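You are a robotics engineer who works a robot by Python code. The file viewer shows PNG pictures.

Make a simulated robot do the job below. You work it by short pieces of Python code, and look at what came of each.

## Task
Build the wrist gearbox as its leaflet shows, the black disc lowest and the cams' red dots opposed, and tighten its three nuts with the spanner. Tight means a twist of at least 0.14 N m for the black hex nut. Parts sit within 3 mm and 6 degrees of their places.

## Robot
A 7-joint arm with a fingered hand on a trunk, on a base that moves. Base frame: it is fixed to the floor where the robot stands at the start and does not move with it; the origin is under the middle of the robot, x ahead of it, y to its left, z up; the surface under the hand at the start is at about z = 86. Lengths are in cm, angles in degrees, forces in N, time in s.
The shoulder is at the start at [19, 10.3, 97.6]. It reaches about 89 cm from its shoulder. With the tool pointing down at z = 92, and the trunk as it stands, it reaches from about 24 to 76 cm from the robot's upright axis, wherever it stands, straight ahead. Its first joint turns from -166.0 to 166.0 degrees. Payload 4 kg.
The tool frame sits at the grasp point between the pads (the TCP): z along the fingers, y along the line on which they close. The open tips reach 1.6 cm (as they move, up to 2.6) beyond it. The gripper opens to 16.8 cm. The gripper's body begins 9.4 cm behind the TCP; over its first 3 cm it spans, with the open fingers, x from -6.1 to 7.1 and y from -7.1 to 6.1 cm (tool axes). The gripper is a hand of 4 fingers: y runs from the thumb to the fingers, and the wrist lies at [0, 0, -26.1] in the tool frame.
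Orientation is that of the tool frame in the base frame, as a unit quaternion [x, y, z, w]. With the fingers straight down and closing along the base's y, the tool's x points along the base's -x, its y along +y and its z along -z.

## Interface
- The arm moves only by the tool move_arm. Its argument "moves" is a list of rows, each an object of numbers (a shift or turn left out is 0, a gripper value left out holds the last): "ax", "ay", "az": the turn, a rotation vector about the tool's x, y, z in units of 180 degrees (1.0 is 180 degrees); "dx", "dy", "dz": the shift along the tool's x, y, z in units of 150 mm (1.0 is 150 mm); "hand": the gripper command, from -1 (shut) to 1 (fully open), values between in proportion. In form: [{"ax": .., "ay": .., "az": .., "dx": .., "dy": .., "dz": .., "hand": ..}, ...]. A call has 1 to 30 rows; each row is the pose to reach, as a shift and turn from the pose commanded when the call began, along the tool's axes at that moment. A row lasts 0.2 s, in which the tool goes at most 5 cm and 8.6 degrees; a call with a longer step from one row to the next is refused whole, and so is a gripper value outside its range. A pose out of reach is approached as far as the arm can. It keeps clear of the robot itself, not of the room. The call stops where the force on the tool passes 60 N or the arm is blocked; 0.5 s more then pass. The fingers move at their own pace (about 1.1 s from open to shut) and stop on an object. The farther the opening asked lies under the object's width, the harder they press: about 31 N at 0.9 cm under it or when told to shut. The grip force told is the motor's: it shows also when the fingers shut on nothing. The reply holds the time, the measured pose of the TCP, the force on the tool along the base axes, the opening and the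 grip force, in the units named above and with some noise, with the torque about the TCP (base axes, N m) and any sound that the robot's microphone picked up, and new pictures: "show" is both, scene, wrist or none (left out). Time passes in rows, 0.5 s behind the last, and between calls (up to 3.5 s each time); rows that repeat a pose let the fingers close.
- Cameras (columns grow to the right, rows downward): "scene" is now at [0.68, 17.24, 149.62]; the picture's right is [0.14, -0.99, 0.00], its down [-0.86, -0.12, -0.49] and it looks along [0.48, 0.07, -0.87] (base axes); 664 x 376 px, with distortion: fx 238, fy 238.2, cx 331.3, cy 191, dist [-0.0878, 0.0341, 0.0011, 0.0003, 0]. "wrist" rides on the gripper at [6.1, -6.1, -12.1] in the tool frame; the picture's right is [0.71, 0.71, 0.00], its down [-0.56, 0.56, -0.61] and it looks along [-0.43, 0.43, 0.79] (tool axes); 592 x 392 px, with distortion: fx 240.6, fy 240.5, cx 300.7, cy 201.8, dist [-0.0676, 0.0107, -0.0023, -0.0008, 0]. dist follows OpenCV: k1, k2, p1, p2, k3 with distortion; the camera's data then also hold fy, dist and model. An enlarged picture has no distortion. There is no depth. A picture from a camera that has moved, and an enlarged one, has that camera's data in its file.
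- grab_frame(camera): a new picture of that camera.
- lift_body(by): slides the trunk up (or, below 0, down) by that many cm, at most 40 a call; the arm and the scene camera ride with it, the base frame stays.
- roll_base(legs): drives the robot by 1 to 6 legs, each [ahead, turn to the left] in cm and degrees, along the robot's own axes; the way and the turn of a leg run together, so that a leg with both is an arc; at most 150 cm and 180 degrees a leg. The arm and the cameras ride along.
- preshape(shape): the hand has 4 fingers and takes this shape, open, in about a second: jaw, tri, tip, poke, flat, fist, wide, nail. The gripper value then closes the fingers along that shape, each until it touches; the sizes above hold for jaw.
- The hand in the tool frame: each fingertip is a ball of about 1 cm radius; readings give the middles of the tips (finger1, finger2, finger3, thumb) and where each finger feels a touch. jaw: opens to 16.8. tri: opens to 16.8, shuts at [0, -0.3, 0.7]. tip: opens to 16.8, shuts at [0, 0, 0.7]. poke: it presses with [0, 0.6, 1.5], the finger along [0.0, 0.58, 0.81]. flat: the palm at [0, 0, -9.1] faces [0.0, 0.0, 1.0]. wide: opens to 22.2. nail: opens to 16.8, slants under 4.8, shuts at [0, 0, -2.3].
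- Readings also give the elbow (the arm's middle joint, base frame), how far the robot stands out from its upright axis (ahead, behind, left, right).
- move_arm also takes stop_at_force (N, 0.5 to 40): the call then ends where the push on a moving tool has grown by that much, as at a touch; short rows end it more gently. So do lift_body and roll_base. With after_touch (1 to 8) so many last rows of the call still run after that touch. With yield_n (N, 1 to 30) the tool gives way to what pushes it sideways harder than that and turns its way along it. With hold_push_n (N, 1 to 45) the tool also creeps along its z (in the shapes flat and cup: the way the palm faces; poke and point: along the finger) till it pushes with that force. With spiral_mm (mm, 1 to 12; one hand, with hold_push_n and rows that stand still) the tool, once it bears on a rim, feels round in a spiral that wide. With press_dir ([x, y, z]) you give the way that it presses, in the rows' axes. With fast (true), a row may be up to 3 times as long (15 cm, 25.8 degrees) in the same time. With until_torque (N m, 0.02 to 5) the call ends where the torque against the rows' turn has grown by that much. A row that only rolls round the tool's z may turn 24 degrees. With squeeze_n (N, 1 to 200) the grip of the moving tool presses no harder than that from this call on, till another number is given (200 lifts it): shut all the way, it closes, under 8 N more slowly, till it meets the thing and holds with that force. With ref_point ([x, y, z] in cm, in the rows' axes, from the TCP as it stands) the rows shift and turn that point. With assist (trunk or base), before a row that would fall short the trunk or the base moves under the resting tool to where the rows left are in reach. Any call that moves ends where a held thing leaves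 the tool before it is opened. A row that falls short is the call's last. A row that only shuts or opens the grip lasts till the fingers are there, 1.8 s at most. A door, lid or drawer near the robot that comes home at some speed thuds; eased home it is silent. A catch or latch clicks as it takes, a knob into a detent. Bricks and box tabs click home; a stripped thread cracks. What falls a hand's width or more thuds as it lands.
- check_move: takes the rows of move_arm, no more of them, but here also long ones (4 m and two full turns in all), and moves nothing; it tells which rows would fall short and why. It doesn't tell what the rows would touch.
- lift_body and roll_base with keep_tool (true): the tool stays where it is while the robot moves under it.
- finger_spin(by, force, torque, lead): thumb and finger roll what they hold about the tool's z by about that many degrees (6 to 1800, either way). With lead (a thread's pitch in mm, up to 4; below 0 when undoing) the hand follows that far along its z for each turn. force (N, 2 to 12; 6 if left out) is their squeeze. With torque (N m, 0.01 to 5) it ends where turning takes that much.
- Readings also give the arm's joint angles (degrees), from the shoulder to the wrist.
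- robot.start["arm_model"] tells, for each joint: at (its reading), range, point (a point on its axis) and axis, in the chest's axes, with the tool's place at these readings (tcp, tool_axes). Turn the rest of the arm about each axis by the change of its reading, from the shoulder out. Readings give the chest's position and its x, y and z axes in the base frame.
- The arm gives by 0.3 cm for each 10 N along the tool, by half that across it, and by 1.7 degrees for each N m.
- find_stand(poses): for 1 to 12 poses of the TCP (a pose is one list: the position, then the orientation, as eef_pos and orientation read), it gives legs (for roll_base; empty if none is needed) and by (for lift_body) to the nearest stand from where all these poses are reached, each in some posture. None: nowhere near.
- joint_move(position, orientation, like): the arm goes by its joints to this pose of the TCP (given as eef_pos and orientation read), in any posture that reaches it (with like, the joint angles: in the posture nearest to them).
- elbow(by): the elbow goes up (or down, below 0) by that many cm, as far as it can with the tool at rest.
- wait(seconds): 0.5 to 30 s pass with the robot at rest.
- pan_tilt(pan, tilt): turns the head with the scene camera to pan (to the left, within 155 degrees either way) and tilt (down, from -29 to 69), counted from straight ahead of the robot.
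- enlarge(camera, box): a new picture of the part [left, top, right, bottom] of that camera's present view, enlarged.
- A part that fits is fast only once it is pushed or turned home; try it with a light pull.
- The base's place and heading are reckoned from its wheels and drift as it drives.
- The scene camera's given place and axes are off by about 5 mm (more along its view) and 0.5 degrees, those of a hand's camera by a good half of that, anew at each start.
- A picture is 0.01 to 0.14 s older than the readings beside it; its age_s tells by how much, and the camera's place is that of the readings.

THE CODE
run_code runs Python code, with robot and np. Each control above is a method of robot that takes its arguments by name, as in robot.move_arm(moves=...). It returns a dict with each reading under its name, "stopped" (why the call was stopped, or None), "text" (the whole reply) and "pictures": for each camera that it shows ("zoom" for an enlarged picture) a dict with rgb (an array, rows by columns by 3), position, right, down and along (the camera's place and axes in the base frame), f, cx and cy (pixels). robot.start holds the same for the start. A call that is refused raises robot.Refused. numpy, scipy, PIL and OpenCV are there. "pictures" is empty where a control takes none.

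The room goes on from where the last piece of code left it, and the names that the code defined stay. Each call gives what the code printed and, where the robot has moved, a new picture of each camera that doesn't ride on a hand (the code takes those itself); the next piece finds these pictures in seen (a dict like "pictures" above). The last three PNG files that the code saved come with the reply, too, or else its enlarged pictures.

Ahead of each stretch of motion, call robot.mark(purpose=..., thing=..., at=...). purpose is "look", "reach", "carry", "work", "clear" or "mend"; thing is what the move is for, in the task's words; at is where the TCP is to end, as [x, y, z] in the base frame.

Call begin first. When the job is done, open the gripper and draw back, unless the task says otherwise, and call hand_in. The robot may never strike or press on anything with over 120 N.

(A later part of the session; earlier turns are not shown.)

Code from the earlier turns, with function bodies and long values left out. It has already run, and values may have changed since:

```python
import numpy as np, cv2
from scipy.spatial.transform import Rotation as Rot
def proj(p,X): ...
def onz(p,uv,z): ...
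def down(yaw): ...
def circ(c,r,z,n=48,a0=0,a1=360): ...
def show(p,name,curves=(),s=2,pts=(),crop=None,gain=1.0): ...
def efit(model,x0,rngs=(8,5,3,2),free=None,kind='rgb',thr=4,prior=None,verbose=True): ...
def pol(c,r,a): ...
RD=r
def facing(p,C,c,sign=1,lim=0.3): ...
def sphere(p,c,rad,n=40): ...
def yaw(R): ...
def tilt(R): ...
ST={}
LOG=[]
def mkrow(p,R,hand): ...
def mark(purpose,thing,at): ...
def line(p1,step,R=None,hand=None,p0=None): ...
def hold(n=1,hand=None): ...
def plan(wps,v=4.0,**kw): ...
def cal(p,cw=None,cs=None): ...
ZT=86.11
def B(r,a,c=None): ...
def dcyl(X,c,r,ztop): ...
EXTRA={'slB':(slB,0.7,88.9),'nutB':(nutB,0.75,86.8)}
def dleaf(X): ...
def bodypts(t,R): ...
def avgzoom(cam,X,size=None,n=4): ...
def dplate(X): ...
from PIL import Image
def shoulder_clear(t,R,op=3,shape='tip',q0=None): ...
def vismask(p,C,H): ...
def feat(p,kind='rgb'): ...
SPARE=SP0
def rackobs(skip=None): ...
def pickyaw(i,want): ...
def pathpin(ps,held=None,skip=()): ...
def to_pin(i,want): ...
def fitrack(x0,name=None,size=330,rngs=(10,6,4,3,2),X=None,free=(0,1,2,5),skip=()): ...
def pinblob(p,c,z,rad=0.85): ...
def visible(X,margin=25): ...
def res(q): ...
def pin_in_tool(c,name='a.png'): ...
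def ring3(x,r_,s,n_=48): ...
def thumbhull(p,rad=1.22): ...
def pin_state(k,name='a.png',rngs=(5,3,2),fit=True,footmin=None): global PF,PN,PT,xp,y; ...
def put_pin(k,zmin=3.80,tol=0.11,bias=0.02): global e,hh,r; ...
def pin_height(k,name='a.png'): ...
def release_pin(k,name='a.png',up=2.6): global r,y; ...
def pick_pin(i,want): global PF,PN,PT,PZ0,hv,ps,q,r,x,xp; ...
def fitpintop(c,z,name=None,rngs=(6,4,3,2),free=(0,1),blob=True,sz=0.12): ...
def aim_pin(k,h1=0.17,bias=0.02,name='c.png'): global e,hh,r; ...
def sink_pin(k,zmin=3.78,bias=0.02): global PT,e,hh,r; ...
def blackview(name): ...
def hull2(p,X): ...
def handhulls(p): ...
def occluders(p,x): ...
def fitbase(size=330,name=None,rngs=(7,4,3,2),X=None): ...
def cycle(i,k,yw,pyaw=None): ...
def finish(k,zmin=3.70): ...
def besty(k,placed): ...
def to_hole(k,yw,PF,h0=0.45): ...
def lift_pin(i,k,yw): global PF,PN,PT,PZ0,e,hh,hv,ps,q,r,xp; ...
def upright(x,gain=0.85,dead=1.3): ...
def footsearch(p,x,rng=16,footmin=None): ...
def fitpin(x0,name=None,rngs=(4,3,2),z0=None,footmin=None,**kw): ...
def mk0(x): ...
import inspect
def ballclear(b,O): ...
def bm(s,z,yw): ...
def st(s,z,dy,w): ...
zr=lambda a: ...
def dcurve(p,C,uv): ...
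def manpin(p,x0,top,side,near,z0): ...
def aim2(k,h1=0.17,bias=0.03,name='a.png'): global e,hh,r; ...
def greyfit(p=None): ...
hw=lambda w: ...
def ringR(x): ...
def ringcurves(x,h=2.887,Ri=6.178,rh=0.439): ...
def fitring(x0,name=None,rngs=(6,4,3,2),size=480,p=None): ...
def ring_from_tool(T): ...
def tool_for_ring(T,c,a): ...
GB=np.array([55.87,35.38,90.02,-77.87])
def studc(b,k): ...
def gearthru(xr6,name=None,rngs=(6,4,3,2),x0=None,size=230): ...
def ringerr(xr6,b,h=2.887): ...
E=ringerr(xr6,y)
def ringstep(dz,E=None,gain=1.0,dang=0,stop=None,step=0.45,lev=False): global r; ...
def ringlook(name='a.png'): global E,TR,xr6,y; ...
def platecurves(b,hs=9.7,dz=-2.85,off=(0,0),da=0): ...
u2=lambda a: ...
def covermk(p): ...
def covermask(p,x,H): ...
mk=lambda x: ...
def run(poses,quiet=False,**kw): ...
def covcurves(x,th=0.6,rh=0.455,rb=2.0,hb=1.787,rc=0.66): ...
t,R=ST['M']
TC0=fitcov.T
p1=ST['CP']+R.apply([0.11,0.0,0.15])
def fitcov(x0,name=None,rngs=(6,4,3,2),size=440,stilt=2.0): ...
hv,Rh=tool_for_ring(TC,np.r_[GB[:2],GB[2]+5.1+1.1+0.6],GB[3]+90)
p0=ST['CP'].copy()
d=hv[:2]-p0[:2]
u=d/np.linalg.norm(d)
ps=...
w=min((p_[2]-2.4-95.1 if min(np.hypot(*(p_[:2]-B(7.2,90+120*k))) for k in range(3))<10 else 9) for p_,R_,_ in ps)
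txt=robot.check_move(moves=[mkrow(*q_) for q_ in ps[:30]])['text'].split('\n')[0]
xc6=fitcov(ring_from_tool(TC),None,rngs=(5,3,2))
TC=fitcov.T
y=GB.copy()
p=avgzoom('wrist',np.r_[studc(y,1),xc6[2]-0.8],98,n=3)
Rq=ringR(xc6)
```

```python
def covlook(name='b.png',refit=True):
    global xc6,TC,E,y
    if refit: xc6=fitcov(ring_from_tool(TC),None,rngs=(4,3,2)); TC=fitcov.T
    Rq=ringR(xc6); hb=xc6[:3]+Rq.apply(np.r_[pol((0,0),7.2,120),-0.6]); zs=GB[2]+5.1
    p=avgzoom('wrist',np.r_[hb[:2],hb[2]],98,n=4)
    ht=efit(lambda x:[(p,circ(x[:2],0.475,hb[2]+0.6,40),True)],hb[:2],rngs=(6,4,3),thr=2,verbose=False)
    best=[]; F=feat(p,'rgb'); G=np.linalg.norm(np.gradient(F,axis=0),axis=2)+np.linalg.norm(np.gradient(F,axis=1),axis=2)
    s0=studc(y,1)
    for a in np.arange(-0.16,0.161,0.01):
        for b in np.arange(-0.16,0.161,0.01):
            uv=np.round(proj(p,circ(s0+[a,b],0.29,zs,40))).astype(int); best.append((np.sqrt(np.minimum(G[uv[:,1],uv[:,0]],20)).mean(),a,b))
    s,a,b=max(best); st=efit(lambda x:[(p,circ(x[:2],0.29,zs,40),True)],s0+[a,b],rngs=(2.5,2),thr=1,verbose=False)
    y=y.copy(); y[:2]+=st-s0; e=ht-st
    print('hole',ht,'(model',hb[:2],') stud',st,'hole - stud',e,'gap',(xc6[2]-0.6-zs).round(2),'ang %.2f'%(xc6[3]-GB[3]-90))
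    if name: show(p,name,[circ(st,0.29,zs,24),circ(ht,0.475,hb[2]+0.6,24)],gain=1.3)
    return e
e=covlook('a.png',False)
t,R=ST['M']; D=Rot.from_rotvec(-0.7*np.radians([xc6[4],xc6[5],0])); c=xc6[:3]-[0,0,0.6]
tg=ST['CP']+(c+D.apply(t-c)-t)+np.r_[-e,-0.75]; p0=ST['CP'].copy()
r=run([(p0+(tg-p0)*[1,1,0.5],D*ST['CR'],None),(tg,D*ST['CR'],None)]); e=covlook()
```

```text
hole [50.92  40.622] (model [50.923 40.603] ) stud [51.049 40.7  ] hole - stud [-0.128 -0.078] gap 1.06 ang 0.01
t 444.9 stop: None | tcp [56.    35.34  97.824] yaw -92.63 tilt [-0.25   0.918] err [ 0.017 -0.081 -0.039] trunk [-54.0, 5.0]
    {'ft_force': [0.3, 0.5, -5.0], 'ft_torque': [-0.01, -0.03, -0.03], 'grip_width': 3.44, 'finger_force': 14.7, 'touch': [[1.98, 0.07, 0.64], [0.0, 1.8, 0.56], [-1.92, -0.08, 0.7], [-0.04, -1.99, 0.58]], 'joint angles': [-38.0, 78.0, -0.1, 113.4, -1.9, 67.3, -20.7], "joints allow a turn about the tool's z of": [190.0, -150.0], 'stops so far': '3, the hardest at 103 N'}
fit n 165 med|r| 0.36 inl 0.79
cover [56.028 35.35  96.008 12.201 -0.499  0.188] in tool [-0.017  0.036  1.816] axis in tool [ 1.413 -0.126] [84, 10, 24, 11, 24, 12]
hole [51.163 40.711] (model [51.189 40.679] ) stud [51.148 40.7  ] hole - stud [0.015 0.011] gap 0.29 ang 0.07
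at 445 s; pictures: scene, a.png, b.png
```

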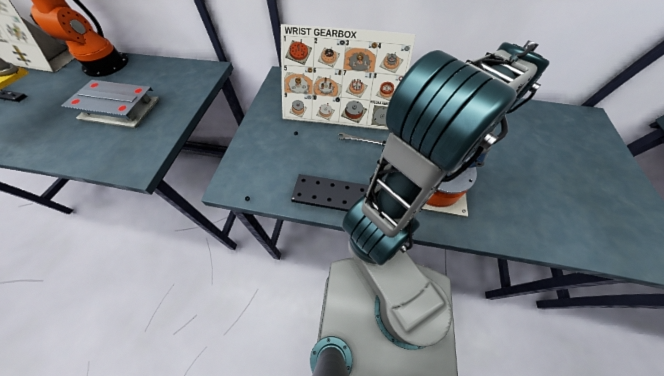

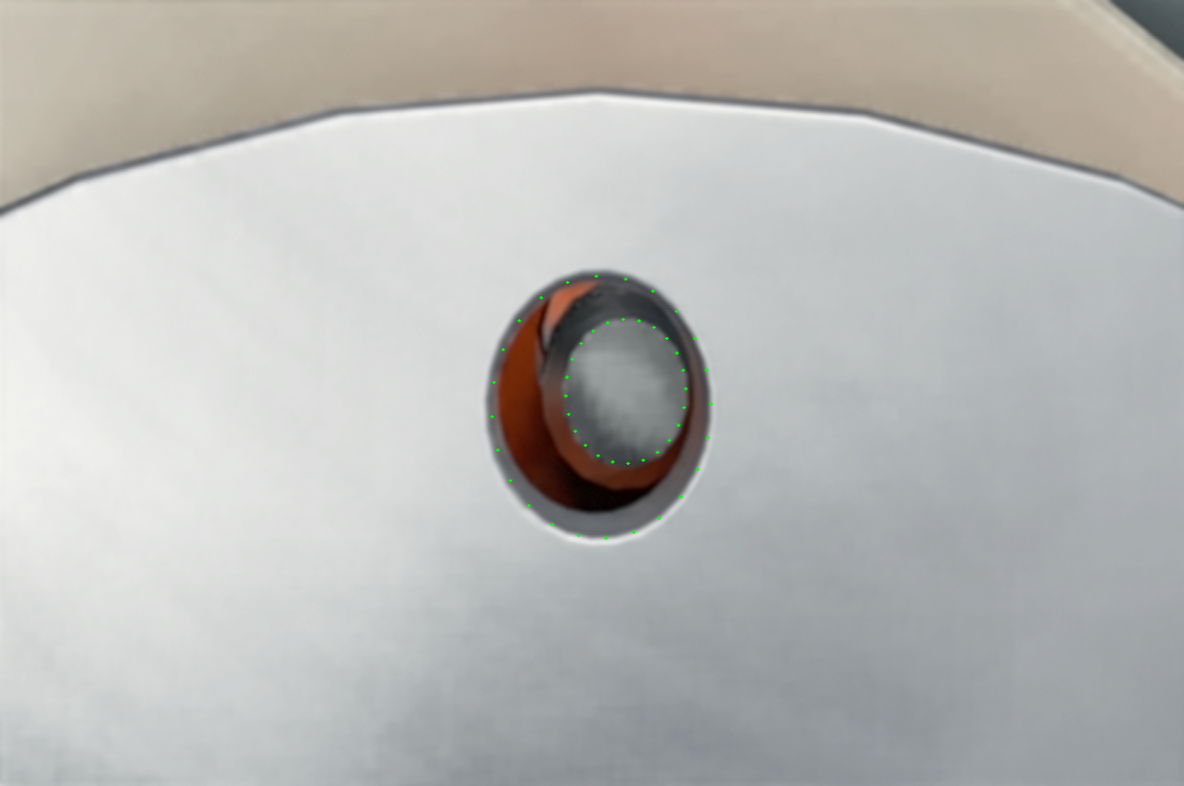

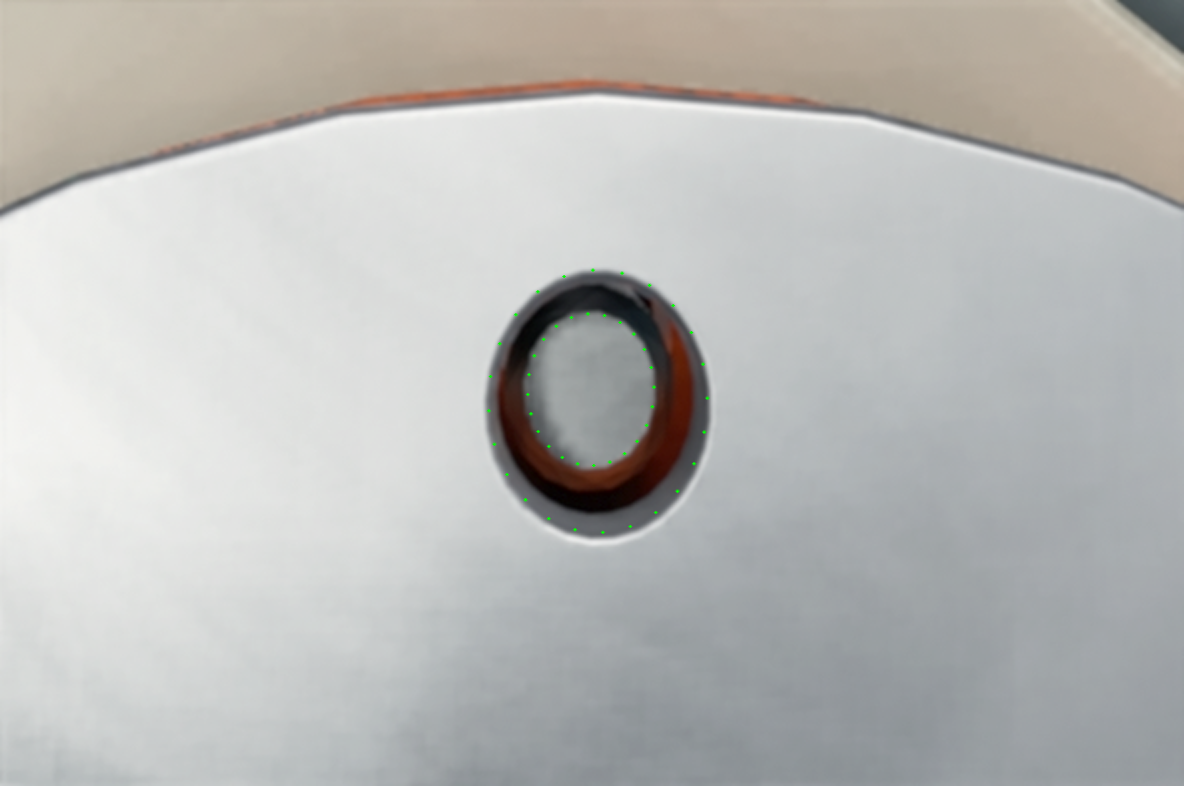

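```python
p0=ST['CP'].copy(); p1=p0+np.r_[-0.025,-0.01,-1.2]
r=run(line(p1,0.25)+line(p1+[0,0,-1.05],0.35,p0=p1),stop_at_force=6); print(RD.get('touch'))
xc6=fitcov(ring_from_tool(TC),'a.png',rngs=(4,3,2)); TC=fitcov.T
```

```text
t 447.0 stop: None | tcp [55.947 35.253 95.616] yaw -92.64 tilt [-0.259  0.888] err [-0.011 -0.158  0.003] trunk [-54.0, 5.0]
    {'ft_force': [-0.6, 0.5, -5.2], 'ft_torque': [0.01, 0.0, -0.01], 'grip_width': 3.44, 'finger_force': 15.1, 'touch': [[1.99, -0.03, 0.67], [-0.05, 1.78, 0.59], [-1.87, 0.05, 0.55], [-0.02, -1.99, 0.57]], 'joint angles': [-38.2, 78.4, 1.5, 116.1, -1.7, 62.9, -21.1], "joints allow a turn about the tool's z of": [190.0, -150.0], 'stops so far': '3, the hardest at 103 N'}
[[1.99, -0.03, 0.67], [-0.05, 1.78, 0.59], [-1.87, 0.05, 0.55], [-0.02, -1.99, 0.57]]
fit n 159 med|r| 0.21 inl 0.82
cover [55.985 35.274 93.804 11.881 -0.515  0.41 ] in tool [-0.005  0.046  1.812] axis in tool [1.408 0.086] [84, 10, 24, 11, 24, 12]
at 447 s; pictures: scene, a.png
```

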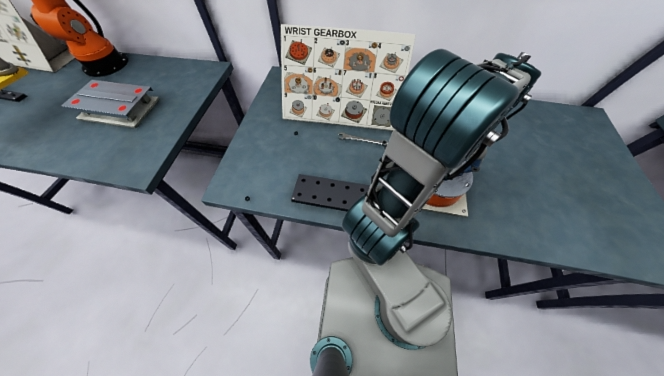

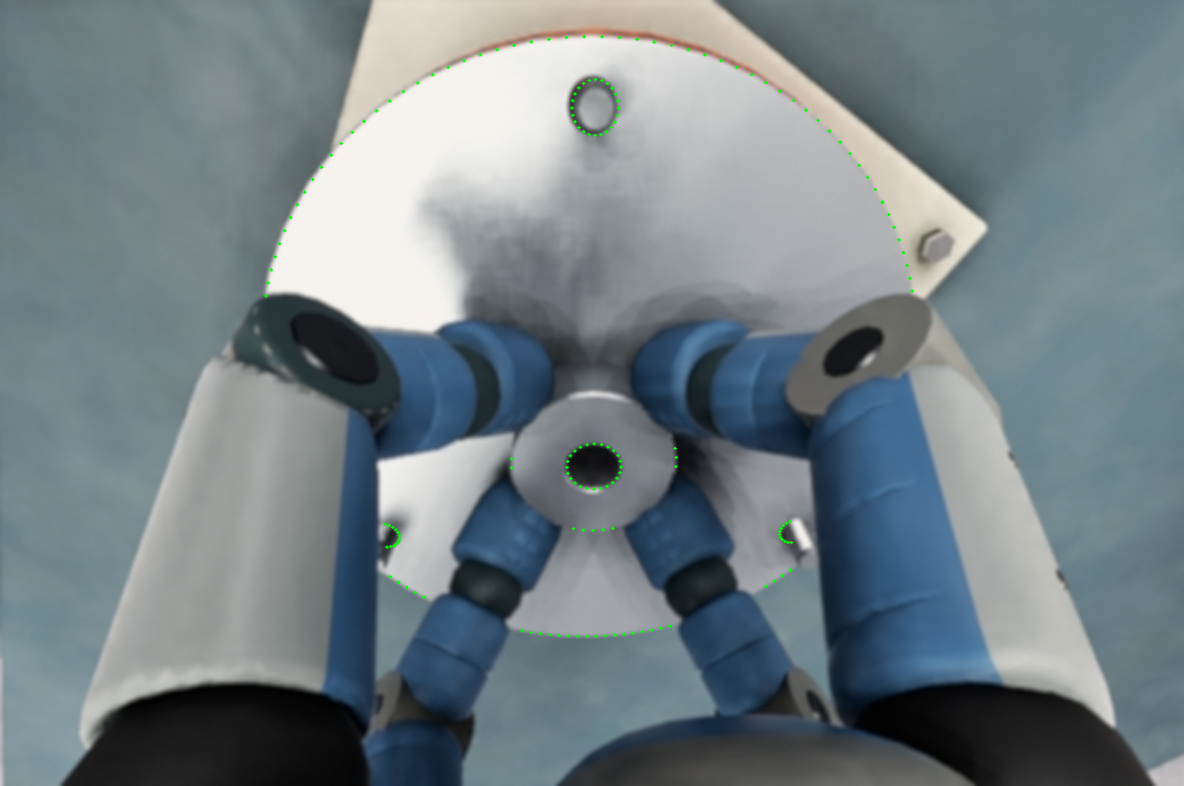

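```python
p0=ST['CP'].copy(); R=ST['CR']; p1=p0+[0,0,-0.36]
r=run([(p0+[0,0,-0.2],R,None),(p1,R,None)],stop_at_force=5)
mark('clear','cover',p1+[0,0,4]); p1=ST['CP'].copy()
r=run([(p1,R,hw(6.5)),(p1+[0,0,0.5],R,None),(p1+[0,0,2.0],R,None),(p1+[0,0,4.0],R,None)],squeeze_n=200)
xc6=fitcov(np.r_[xc6[:2],93.45,12.13,0,0],None,rngs=(8,5,3,2),size=400)
show(fitcov.p,'a.png',covcurves(xc6)[:3]+[circ(pol(xc6[:2],7.2,12.13+120*k),0.29,95.12,14) for k in range(3)])
ps_=avgzoom('scene',np.r_[GB[:2],92],100,n=3); show(ps_,'b.png',gain=1.2)
```

```text
t 448.4 stop: stopped in row 2: the force on the tool changed by as much as was asked; the commanded pose now lies on the row's line, as far along as the tool got | tcp [55.792 35.288 95.567] yaw -92.71 tilt [-0.294  0.946] err [-0.166 -0.123  0.313] trunk [-54.2, 4.8]
    {'ft_force': [0.0, 0.7, -5.4], 'ft_torque': [0.0, 0.06, -0.01], 'grip_width': 3.3, 'finger_force': 15.4, 'touch': [[1.95, -0.02, 0.66], [0.01, 1.89, 0.52], [-1.94, -0.03, 0.48], [-0.06, -2.02, 0.58]], 'joint angles': [-38.2, 78.3, 1.6, 116.4, -1.6, 62.6, -21.1], "joints allow a turn about the tool's z of": [190.0, -150.0], 'stops so far': '3, the hardest at 103 N', 'stopped in row 2': "the force on the tool changed by as much as was asked; the commanded pose now lies on the row's line, as far along as the tool got"}
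   resync cmd [55.901 35.44  95.386] yaw -92.71 tilt [-0.155  1.069] meas-cmd [-0.109 -0.152  0.181]
t 450.4 stop: None | tcp [55.651 35.299 99.414] yaw -92.56 tilt [-0.092  0.786] err [-0.25  -0.141  0.029] trunk [-54.2, 4.8]
    {'ft_force': [-0.4, -0.8, 0.1], 'ft_torque': [0.03, 0.0, 0.03], 'grip_width': 6.72, 'finger_force': 0.0, 'joint angles': [-37.1, 77.2, -1.9, 112.2, -2.1, 70.1, -20.6], "joints allow a turn about the tool's z of": [190.0, -150.0], 'stops so far': '3, the hardest at 103 N'}
fit n 224 med|r| 0.38 inl 0.67
cover [55.798 35.297 93.605 12.389 -0.142 -0.259] in tool [-0.075  0.16   5.809] axis in tool [ 0.912 -0.392] [109, 28, 24, 24, 24, 24]
at 450 s; pictures: scene, a.png, b.png
```

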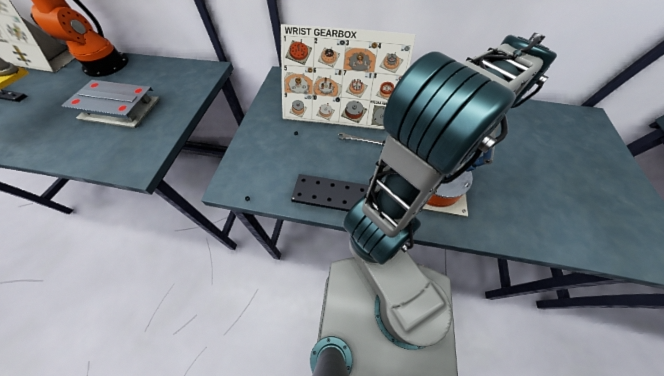

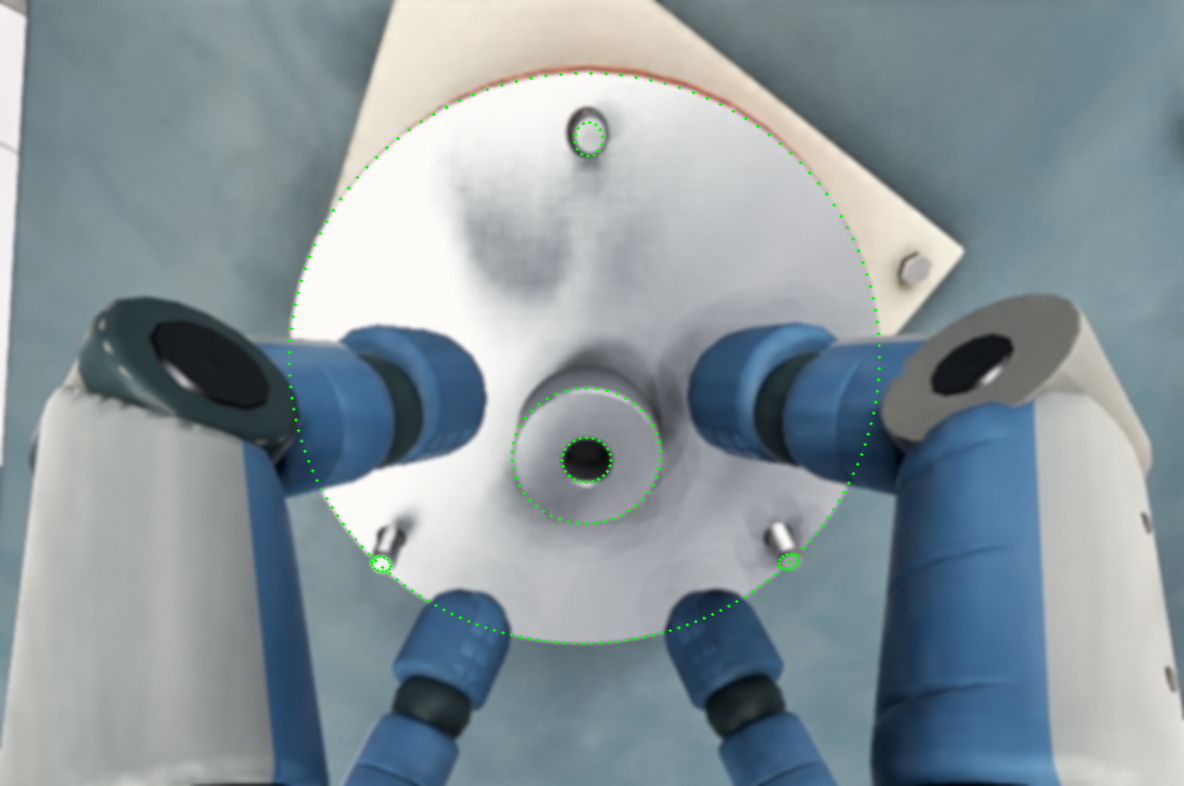

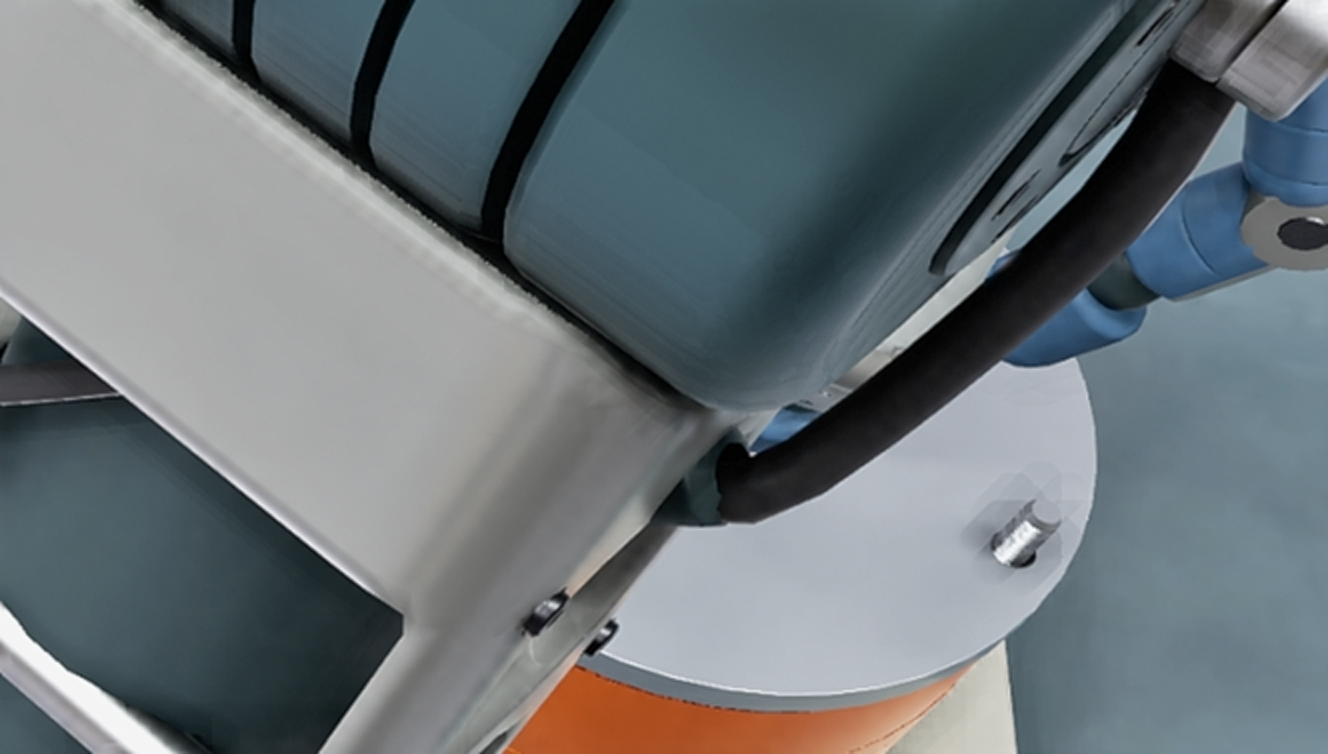

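```python
for r_,M_,cp_,cr_ in LOG:
    if r_.get('shape')=='nail': print(r_['t'],r_['grip_width'],r_['finger_force'],r_['fingertips'],r_.get('touch'),r_['ft_force'],M_[0].round(2))
sc=robot.grab_frame(camera='scene')['pictures']['scene']; show(cal(sc),'a.png')
NUTS={'A':np.array([57.7,84.4]),'B':np.array([51.27,51.87]),'C':np.array([28.9,86.4])}
ims=[]
for k,c in NUTS.items():
    p=avgzoom('scene',np.r_[c,86.4],40,n=3); ims.append(show(p,None,[circ(c,0.75,86.7,12)],s=1,gain=1.6))
Image.fromarray(np.hstack([i[:,130:530] for i in ims])).save('b.png')
p=avgzoom('scene',np.array([63.8,62,86.3]),80,n=3); show(p,'c.png')
```

```text
29.8 16.66 0.0 [[12.16, -0.07, -1.15], [0.0, 9.33, 0.57], [-12.24, -0.06, -1.3], [-0.03, -9.39, 0.66]] None [-0.6, -0.1, 0.2] [ 55.45  49.64 101.01]
31.6 10.51 0.1 [[12.36, 0.01, -1.15], [0.02, 6.1, 0.67], [-12.38, 0.0, -1.14], [-0.02, -6.22, 0.7]] None [0.2, 0.2, -0.2] [55.79 47.68 90.67]
34.1 10.88 0.1 [[12.41, 0.04, -1.24], [-0.03, 6.43, 0.7], [-12.41, -0.06, -1.29], [-0.03, -6.39, 0.72]] None [0.1, 0.0, 0.5] [55.88 47.49 89.04]
36.4 9.03 20.3 [[11.03, -0.02, -0.14], [0.01, 5.36, 0.7], [-10.5, -0.01, 0.11], [0.01, -5.54, 0.66]] [[11.2, -0.12, 0.58], [0.02, 4.85, 0.76], None, [0.1, -4.9, 0.59]] [-0.5, 1.4, -0.1] [55.94 47.79 89.15]
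37.6 9.03 20.1 [[11.03, -0.02, -0.14], [0.01, 5.36, 0.7], [-9.87, -0.02, 0.46], [0.01, -5.54, 0.66]] [None, [-0.04, 4.81, 0.7], None, [0.09, -4.89, 0.59]] [-0.9, -0.2, -4.5] [56.08 47.49 91.24]
38.6 9.03 20.4 [[11.03, -0.02, -0.14], [0.01, 5.36, 0.7], [-9.87, -0.02, 0.46], [0.01, -5.54, 0.66]] [None, [-0.02, 4.76, 0.72], None, [0.11, -4.82, 0.58]] [0.7, 0.0, -4.2] [55.93 47.7  92.13]
42.2 9.02 20.4 [[11.03, -0.02, -0.14], [0.01, 5.36, 0.7], [-9.87, -0.02, 0.46], [0.01, -5.54, 0.66]] [None, [0.16, 4.87, 0.72], None, [0.07, -4.96, 0.58]] [-0.6, -0.2, -4.9] [56.23 34.78 96.34]
44.3 8.96 20.0 [[11.03, -0.02, -0.14], [0.01, 5.36, 0.7], [-9.87, -0.02, 0.46], [0.01, -5.54, 0.66]] [None, [0.13, 4.86, 0.72], None, [-0.01, -4.9, 0.64]] [-1.0, 0.2, -4.2] [56.06 34.64 92.25]
46.7 8.96 20.0 [[11.03, -0.02, -0.14], [0.01, 5.36, 0.7], [-9.87, -0.02, 0.46], [0.01, -5.54, 0.66]] [None, [0.11, 4.79, 0.83], None, [-0.13, -4.89, 0.59]] [-0.7, -0.5, -3.4] [55.99 34.68 91.78]
47.9 8.74 2.5 [[11.49, 0.04, -0.36], [0.02, 5.08, 0.58], [-10.6, 0.0, 0.06], [0.03, -5.4, 0.74]] [None, [0.24, 4.51, 1.04], None, [-0.01, -4.9, 0.99]] [-0.5, -0.4, 1.7] [55.98 34.67 91.93]
49.3 8.39 5.2 [[11.17, 0.05, -0.26], [0.02, 4.92, 0.63], [-11.17, 0.03, -0.28], [-0.05, -5.27, 0.55]] [None, [0.21, 4.47, 1.06], None, [-0.04, -4.95, 1.0]] [-0.1, 1.8, 3.6] [55.87 34.36 91.98]
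51.4 10.24 0.0 [[12.55, -0.05, -1.33], [-0.03, 6.09, 0.71], [-12.37, 0.06, -1.26], [-0.06, -6.07, 0.63]] None [0.0, -0.6, 0.1] [56.06 35.03 91.8 ]
53.2 10.16 0.0 [[12.55, -0.05, -1.33], [0.06, 5.97, 0.73], [-12.37, 0.06, -1.26], [-0.06, -6.07, 0.63]] [None, [-0.61, 6.45, 1.81], None, None] [0.8, 0.1, 0.7] [56.33 34.99 91.76]
54.7 6.95 17.2 [[10.66, -0.02, 0.02], [0.0, 3.39, 0.16], [-10.58, 0.0, 0.09], [-0.03, -3.9, 0.07]] [None, None, None, [0.14, -4.02, 1.11]] [-5.5, -14.6, 1.8] [56.1  34.39 92.25]
55.2 6.97 0.0 [[12.2, -0.07, -1.05], [-0.01, 3.54, 0.26], [-12.15, -0.04, -1.09], [0.03, -4.5, 0.51]] [None, [-0.58, 3.65, 1.24], None, [-0.29, -4.58, 1.08]] [0.6, -2.0, 6.8] [56.16 35.07 92.38]
56.7 10.12 0.1 [[12.34, 0.03, -1.3], [0.06, 5.95, 0.78], [-12.33, 0.01, -1.3], [0.03, -6.01, 0.59]] None [0.8, -0.1, -0.9] [55.73 35.26 92.69]
59.6 10.21 0.0 [[12.34, 0.03, -1.3], [0.06, 5.95, 0.78], [-12.33, 0.01, -1.3], [-0.06, -6.15, 0.78]] [None, None, None, [-0.08, -5.78, 1.11]] [-2.3, -0.1, 1.7] [56.36 34.6  91.9 ]
61.5 10.17 0.0 [[12.34, 0.03, -1.3], [0.06, 5.95, 0.78], [-12.33, 0.01, -1.3], [-0.06, -6.15, 0.78]] [None, None, None, [-0.05, -6.03, 1.12]] [-0.8, 1.1, 6.8] [56.75 34.49 91.87]
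62.7 10.17 0.1 [[12.34, 0.03, -1.3], [0.06, 5.95, 0.78], [-12.33, 0.01, -1.3], [-0.01, -6.01, 0.72]] None [-0.4, 0.8, -0.3] [55.91 34.81 91.89]
64.2 10.22 0.1 [[12.34, 0.03, -1.3], [0.06, 5.95, 0.78], [-12.33, 0.01, -1.3], [0.0, -6.01, 0.72]] [None, [-0.59, 6.49, 1.67], None, [-0.35, -5.28, 0.82]] [-0.8, 0.4, 0.9] [55.79 34.77 91.69]
66.1 10.21 0.0 [[12.34, 0.03, -1.3], [0.06, 5.95, 0.78], [-12.33, 0.01, -1.3], [0.0, -6.01, 0.72]] [None, None, None, [-0.01, -5.67, 0.83]] [-1.8, 1.6, 25.1] [56.32 34.64 91.68]
66.6 10.12 0.1 [[12.34, 0.03, -1.3], [0.06, 5.95, 0.78], [-12.33, 0.01, -1.3], [0.05, -6.11, 0.6]] [None, [-0.58, 6.42, 1.66], None, [0.02, -5.71, 0.97]] [-2.0, 0.1, 3.1] [56.35 34.64 91.68]
68.4 10.22 0.0 [[12.34, 0.03, -1.3], [0.04, 6.1, 0.7], [-12.33, 0.01, -1.3], [0.07, -5.93, 0.72]] None [0.1, -0.2, -0.4] [55.72 34.94 98.54]
91.2 16.73 0.0 [[11.57, -0.04, -0.57], [-0.02, 9.17, 0.71], [-11.48, 0.0, -0.59], [0.0, -9.26, 0.75]] None [0.4, -0.1, 1.0] [51.55 -2.05 94.51]
92.7 7.55 0.1 [[12.43, 0.09, -1.34], [-0.01, 4.89, 0.56], [-12.32, -0.05, -1.31], [-0.02, -4.58, 0.5]] None [0.7, 0.9, -0.1] [51.61 -2.52 90.45]
at 450 s; pictures: a.png, b.png, c.png
```

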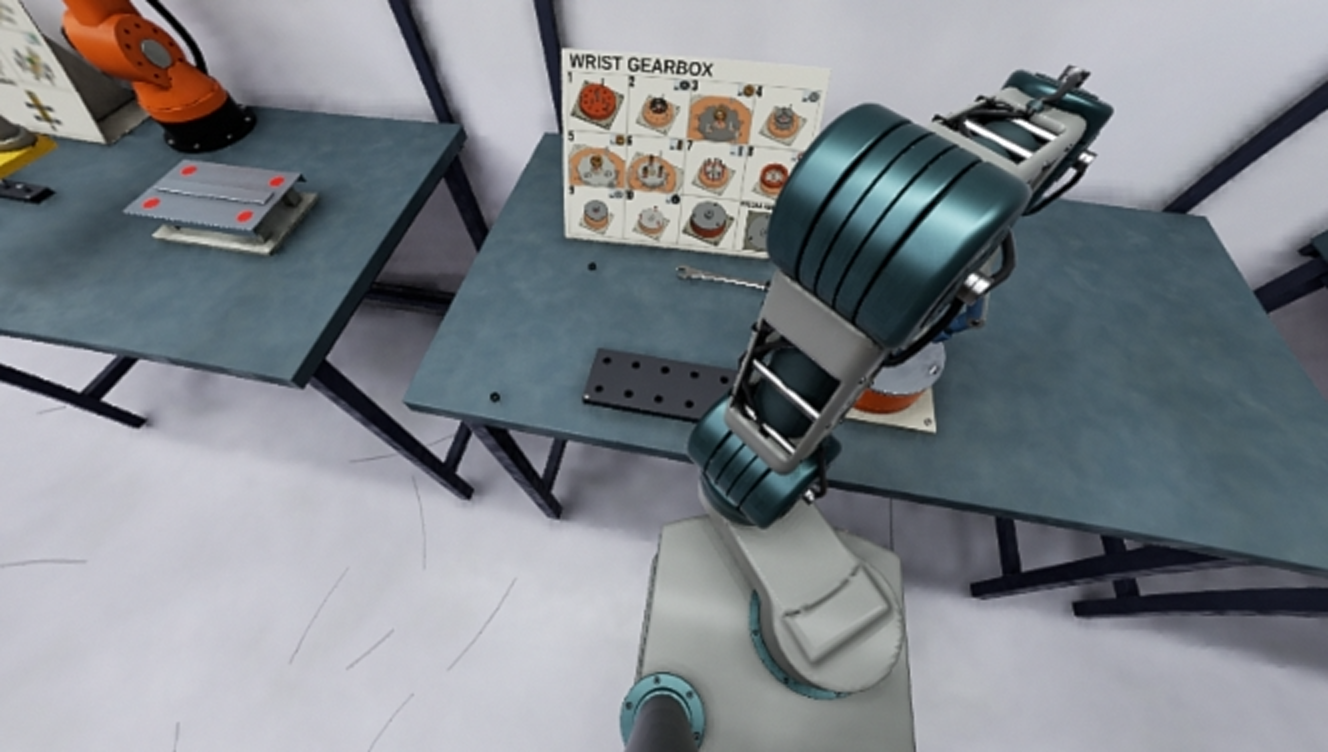

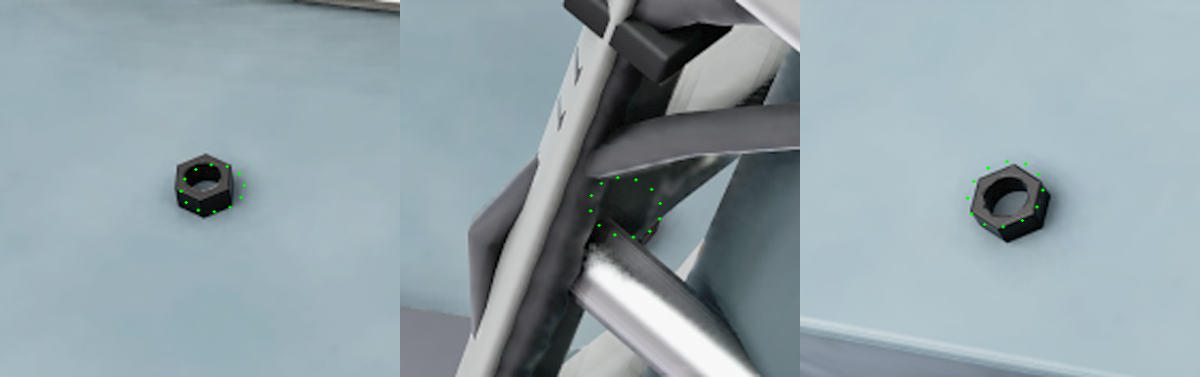

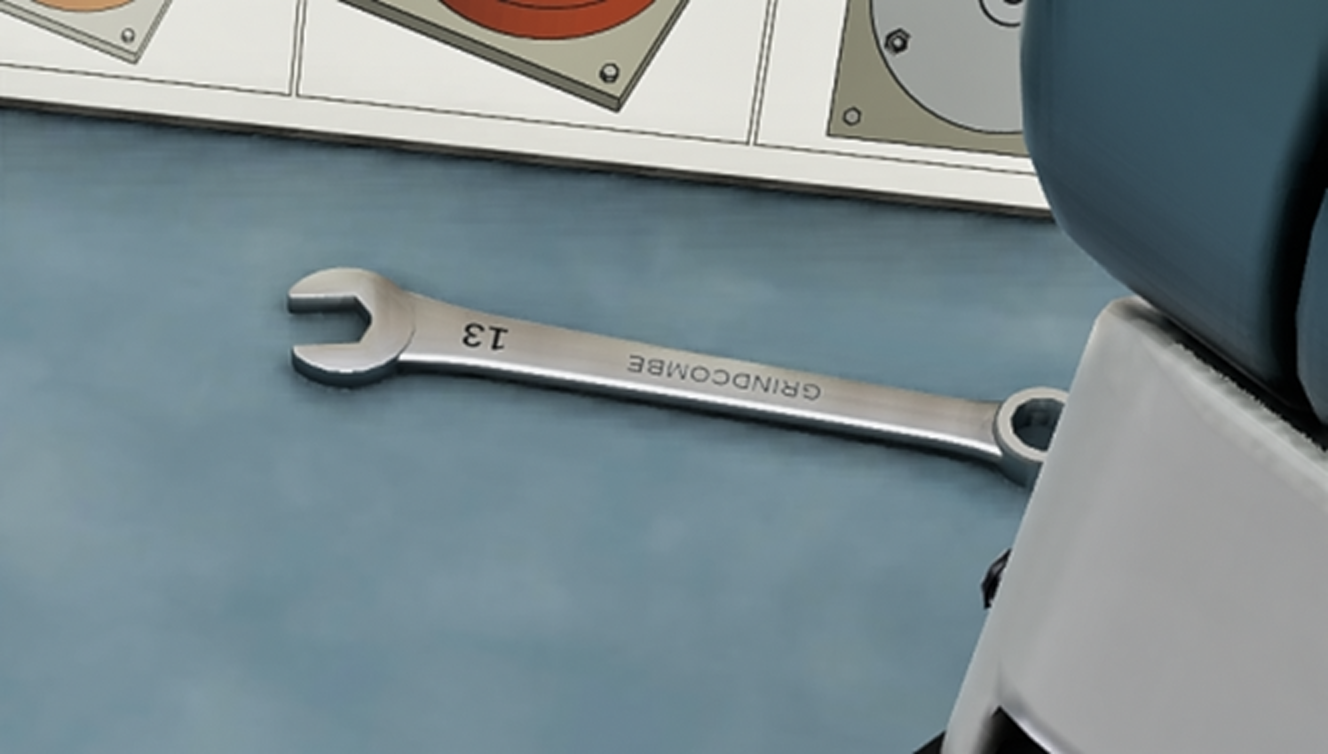

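```python
print({k:o for k,o in EXTRA.items()}); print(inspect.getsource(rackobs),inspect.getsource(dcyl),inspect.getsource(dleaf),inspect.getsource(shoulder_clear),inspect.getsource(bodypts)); print(SPARE,ZT)
pn=avgzoom('wrist',np.r_[NUTS['B'],86.5],98,n=3); show(pn,'a.png',[circ(NUTS['B'],0.75,86.7,12)],gain=1.4)
p=avgzoom('scene',np.array([38,64,87]),100,n=2); show(p,'b.png')
```

```text
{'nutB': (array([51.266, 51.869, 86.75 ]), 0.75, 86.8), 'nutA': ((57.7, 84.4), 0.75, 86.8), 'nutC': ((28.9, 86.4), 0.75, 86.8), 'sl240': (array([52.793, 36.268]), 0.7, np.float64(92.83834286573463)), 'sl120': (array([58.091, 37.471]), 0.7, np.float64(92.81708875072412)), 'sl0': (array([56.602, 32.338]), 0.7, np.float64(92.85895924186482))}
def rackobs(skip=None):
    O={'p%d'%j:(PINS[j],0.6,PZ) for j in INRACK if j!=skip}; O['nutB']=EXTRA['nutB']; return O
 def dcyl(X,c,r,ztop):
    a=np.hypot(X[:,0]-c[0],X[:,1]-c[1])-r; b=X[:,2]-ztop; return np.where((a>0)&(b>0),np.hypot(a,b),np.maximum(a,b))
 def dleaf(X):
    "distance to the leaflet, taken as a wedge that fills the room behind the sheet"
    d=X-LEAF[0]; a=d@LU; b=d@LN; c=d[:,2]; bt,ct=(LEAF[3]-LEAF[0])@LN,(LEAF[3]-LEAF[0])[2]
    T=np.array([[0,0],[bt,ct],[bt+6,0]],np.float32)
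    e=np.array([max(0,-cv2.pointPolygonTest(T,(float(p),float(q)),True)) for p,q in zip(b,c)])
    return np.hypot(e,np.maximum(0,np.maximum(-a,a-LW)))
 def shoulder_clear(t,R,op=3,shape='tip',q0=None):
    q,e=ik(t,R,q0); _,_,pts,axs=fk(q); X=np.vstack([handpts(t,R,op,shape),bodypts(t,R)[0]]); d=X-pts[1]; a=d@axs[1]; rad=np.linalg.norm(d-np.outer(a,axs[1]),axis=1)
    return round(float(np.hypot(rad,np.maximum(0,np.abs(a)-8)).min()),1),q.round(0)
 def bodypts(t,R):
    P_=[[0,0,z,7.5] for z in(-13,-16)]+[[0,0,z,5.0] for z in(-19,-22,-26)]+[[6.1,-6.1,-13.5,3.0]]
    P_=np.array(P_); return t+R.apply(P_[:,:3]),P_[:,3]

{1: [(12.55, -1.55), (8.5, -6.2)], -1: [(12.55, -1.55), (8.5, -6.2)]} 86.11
at 450 s; pictures: a.png, b.png
```

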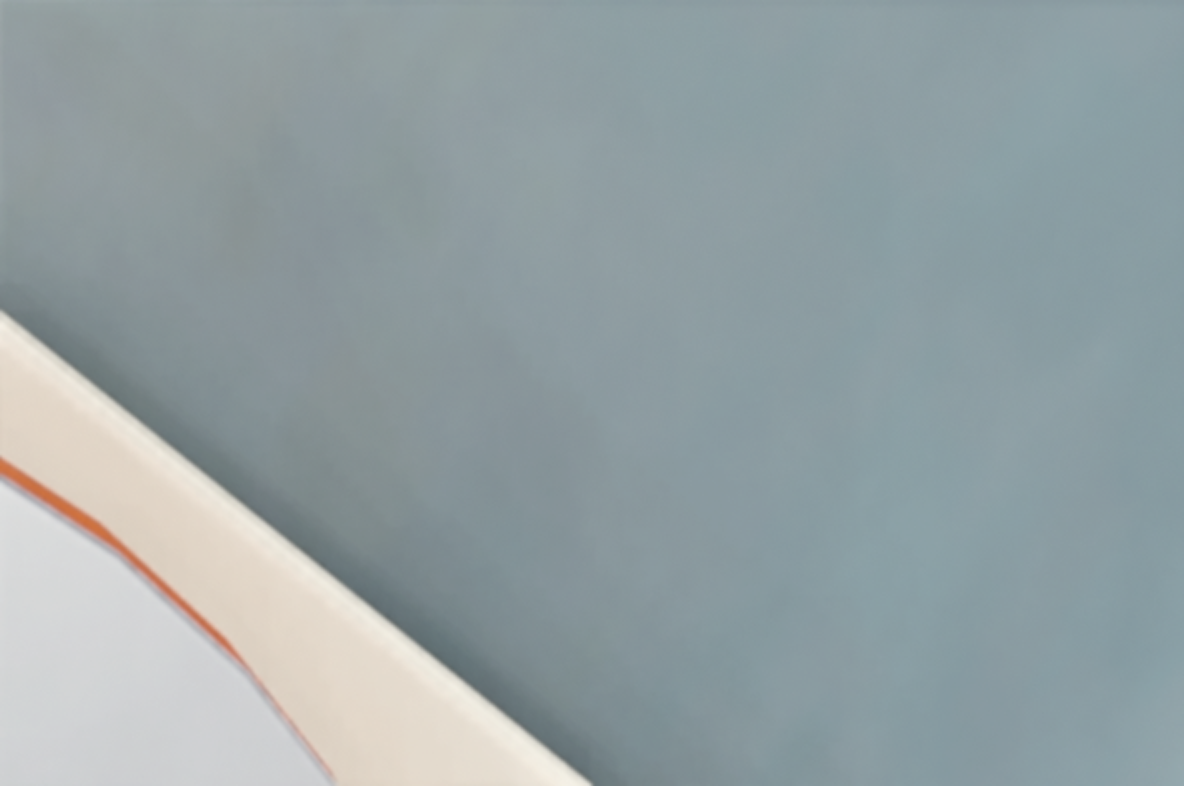

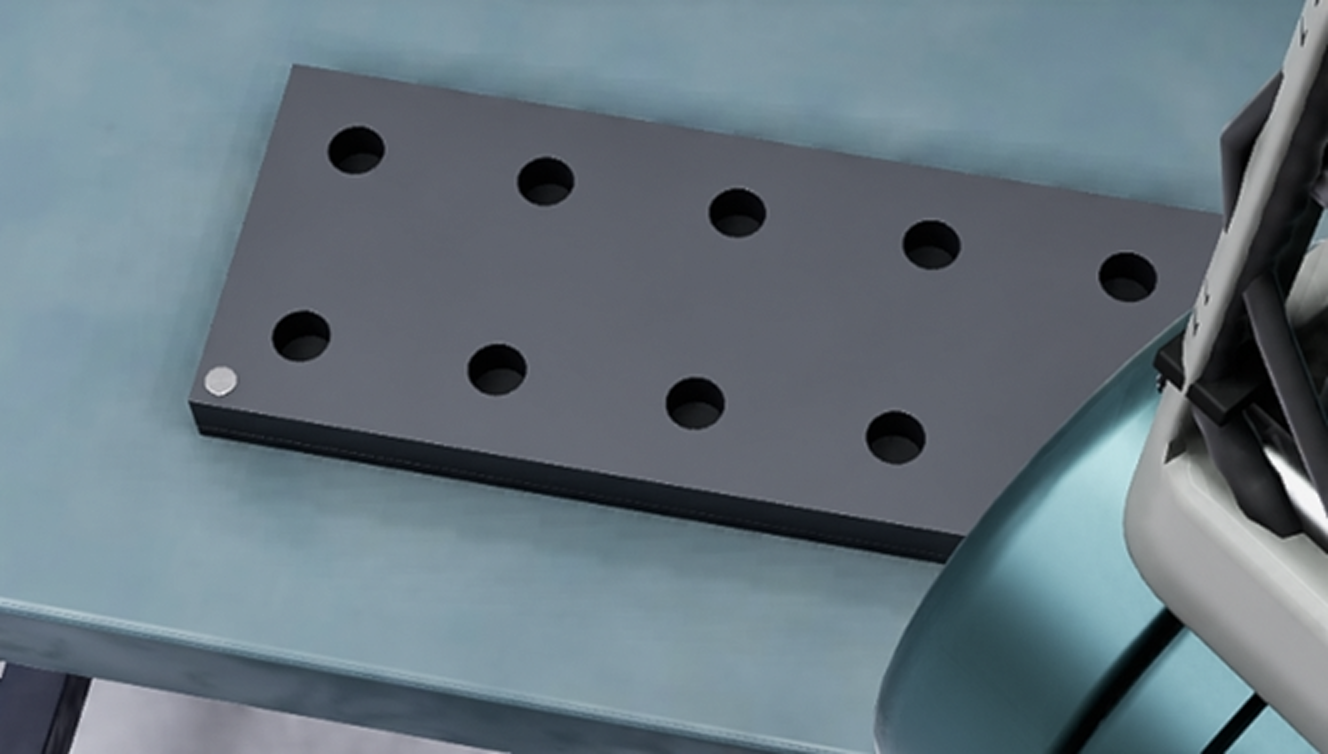

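```python
rk=onz(p,u2([(293,65),(189,401)]),87.65); hl=onz(p,u2([(356,150),(1128,277)]),87.65); ur=(hl[1]-hl[0]); ur/=np.linalg.norm(ur)
RACK=np.array([rk[0],rk[1],rk[1]+ur*22.3,rk[0]+ur*22.3])[:,:2]; print(RACK)
for k in ('sl0','sl120','sl240'): EXTRA.pop(k,None)
ZC=93.52; SPAN=np.array([[65.3,54.6],[62.4,69.5]])
def dpoly(X,Pg,zt):
    a=np.array([-cv2.pointPolygonTest(Pg.astype(np.float32),(float(p_[0]),float(p_[1])),True) for p_ in X]); b=X[:,2]-zt; return np.where((a>0)&(b>0),np.hypot(a,b),np.maximum(a,b))
def dseg(X,S,rad,zt):
    d=S[1]-S[0]; s=np.clip((X[:,:2]-S[0])@d/(d@d),0,1); a=np.linalg.norm(X[:,:2]-S[0]-s[:,None]*d,axis=1)-rad; b=X[:,2]-zt; return np.where((a>0)&(b>0),np.hypot(a,b),np.maximum(a,b))
NG={'tip':(2.1,-2.2),'kn':(8.0,-4.6),'sp':(12.4,-1.3)}
def nailpts(t,R,g=None):
    g=g or NG; out=[]; lab=[]
    for d,ch,nm in (((0,1),[g['tip'],g['kn'],(4.2,-9.8)],'f2'),((0,-1),[g['tip'],g['kn'],(4.2,-9.8)],'th'),((1,0),[g['sp'],(8.5,-6.2),(4.2,-9.8)],'s+'),((-1,0),[g['sp'],(8.5,-6.2),(4.2,-9.8)],'s-')):
        for (r0,z0),(r1,z1) in zip(ch[:-1],ch[1:]):
            for f in np.linspace(0,1,10): rr=r0+f*(r1-r0); out.append([d[0]*rr,d[1]*rr,z0+f*(z1-z0)]); lab.append(nm)
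    return t+R.apply(out),lab
def nclear(t,R,g=None,skip=(),n=3,rad=1.15):
    X,lab=nailpts(t,R,g); D={'gear':dcyl(X,GB[:2],8.3,ZC),'boss':dcyl(X,GB[:2],2.0,ZC+1.8),'plate':dplate(X),'rack':dpoly(X,RACK,87.7),'span':dseg(X,SPAN,1.0,86.95),'leaf':dleaf(X)}
    for k in range(3): D['stud%d'%k]=dcyl(X,studc(GB,k),0.4,95.12)
    for k in range(4): D['bolt%d'%k]=dcyl(X,pol(GB[:2],11.6,GB[3]+45+90*k),0.55,GB[2]-2.35)
    o=[(round(float(d.min()-rad),2),k,lab[int(d.argmin())]) for k,d in D.items() if k not in skip]; Bp,rb=bodypts(t,R)
    o+=[(round(float((dleaf(Bp)-rb).min()),2),'leaf','body'),(round(float((dcyl(Bp,GB[:2],8.3,95.2)-rb).min()),2),'gear','body')]
    return sorted(o)[:n]
for yw in range(-190,50,10): print(yw,nclear(np.r_[NUTS['B'],84.9],down(yw)),shoulder_clear(np.r_[NUTS['B'],84.9],down(yw),2)[0])
```

```text
[[42.187 75.465]
 [33.297 73.543]
 [37.953 51.734]
 [46.844 53.657]]
-190 [(-2.65, 'rack', 's-'), (1.01, 'plate', 'f2'), (1.04, 'gear', 'f2')] 18.5
-180 [(-1.09, 'rack', 's-'), (0.21, 'gear', 'f2'), (0.86, 'plate', 'f2')] 18.0
-170 [(-0.26, 'gear', 'f2'), (-0.24, 'span', 's+'), (0.8, 'plate', 'f2')] 18.1
-160 [(-0.29, 'gear', 'f2'), (-0.1, 'span', 's+'), (0.82, 'plate', 'f2')] 18.8
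-150 [(0.13, 'gear', 'f2'), (0.42, 'span', 's+'), (0.93, 'plate', 'f2')] 20.0
-140 [(0.36, 'rack', 'th'), (0.93, 'gear', 'f2'), (1.12, 'plate', 'f2')] 21.6
-130 [(-0.6, 'plate', 's-'), (-0.17, 'rack', 'th'), (0.92, 'bolt2', 's-')] 23.5
-120 [(-1.56, 'plate', 's-'), (-1.04, 'bolt2', 's-'), (-0.5, 'rack', 'th')] 25.0
-110 [(-2.1, 'plate', 's-'), (-0.65, 'rack', 'th'), (-0.34, 'bolt2', 's-')] 24.3
-100 [(-2.1, 'plate', 's-'), (-1.46, 'gear', 's-'), (-0.17, 'rack', 'th')] 23.8
-90 [(-3.29, 'gear', 's-'), (-2.1, 'plate', 's-'), (-1.31, 'stud1', 's-')] 23.5
-80 [(-4.52, 'gear', 's-'), (-2.1, 'plate', 's-'), (0.62, 'stud1', 's-')] 22.8
-70 [(-4.6, 'gear', 's-'), (-2.1, 'plate', 's-'), (1.09, 'rack', 's+')] 21.6
-60 [(-3.48, 'gear', 's-'), (-2.1, 'plate', 's-'), (-1.02, 'rack', 's+')] 20.6
-50 [(-2.65, 'rack', 's+'), (-2.1, 'plate', 's-'), (-1.69, 'gear', 's-')] 19.9
-40 [(-2.65, 'rack', 's+'), (-2.1, 'plate', 's-'), (0.16, 'bolt1', 's-')] 19.6
-30 [(-2.65, 'rack', 's+'), (-2.08, 'plate', 's-'), (-1.13, 'bolt1', 's-')] 19.1
-20 [(-2.65, 'rack', 's+'), (-0.36, 'plate', 's-'), (0.92, 'bolt1', 's-')] 17.3
-10 [(-2.65, 'rack', 's+'), (1.01, 'plate', 'th'), (1.04, 'gear', 'th')] 15.9
0 [(-1.09, 'rack', 's+'), (0.21, 'gear', 'th'), (0.86, 'plate', 'th')] 15.0
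10 [(-0.26, 'gear', 'th'), (-0.24, 'span', 's-'), (0.8, 'plate', 'th')] 14.8
20 [(-0.29, 'gear', 'th'), (-0.1, 'span', 's-'), (0.82, 'plate', 'th')] 15.1
30 [(0.13, 'gear', 'th'), (0.42, 'span', 's-'), (0.93, 'plate', 'th')] 15.8
40 [(0.36, 'rack', 'f2'), (0.43, 'gear', 'body'), (0.93, 'gear', 'th')] 17.0
at 450 s; pictures: none, as the robot has not moved
```

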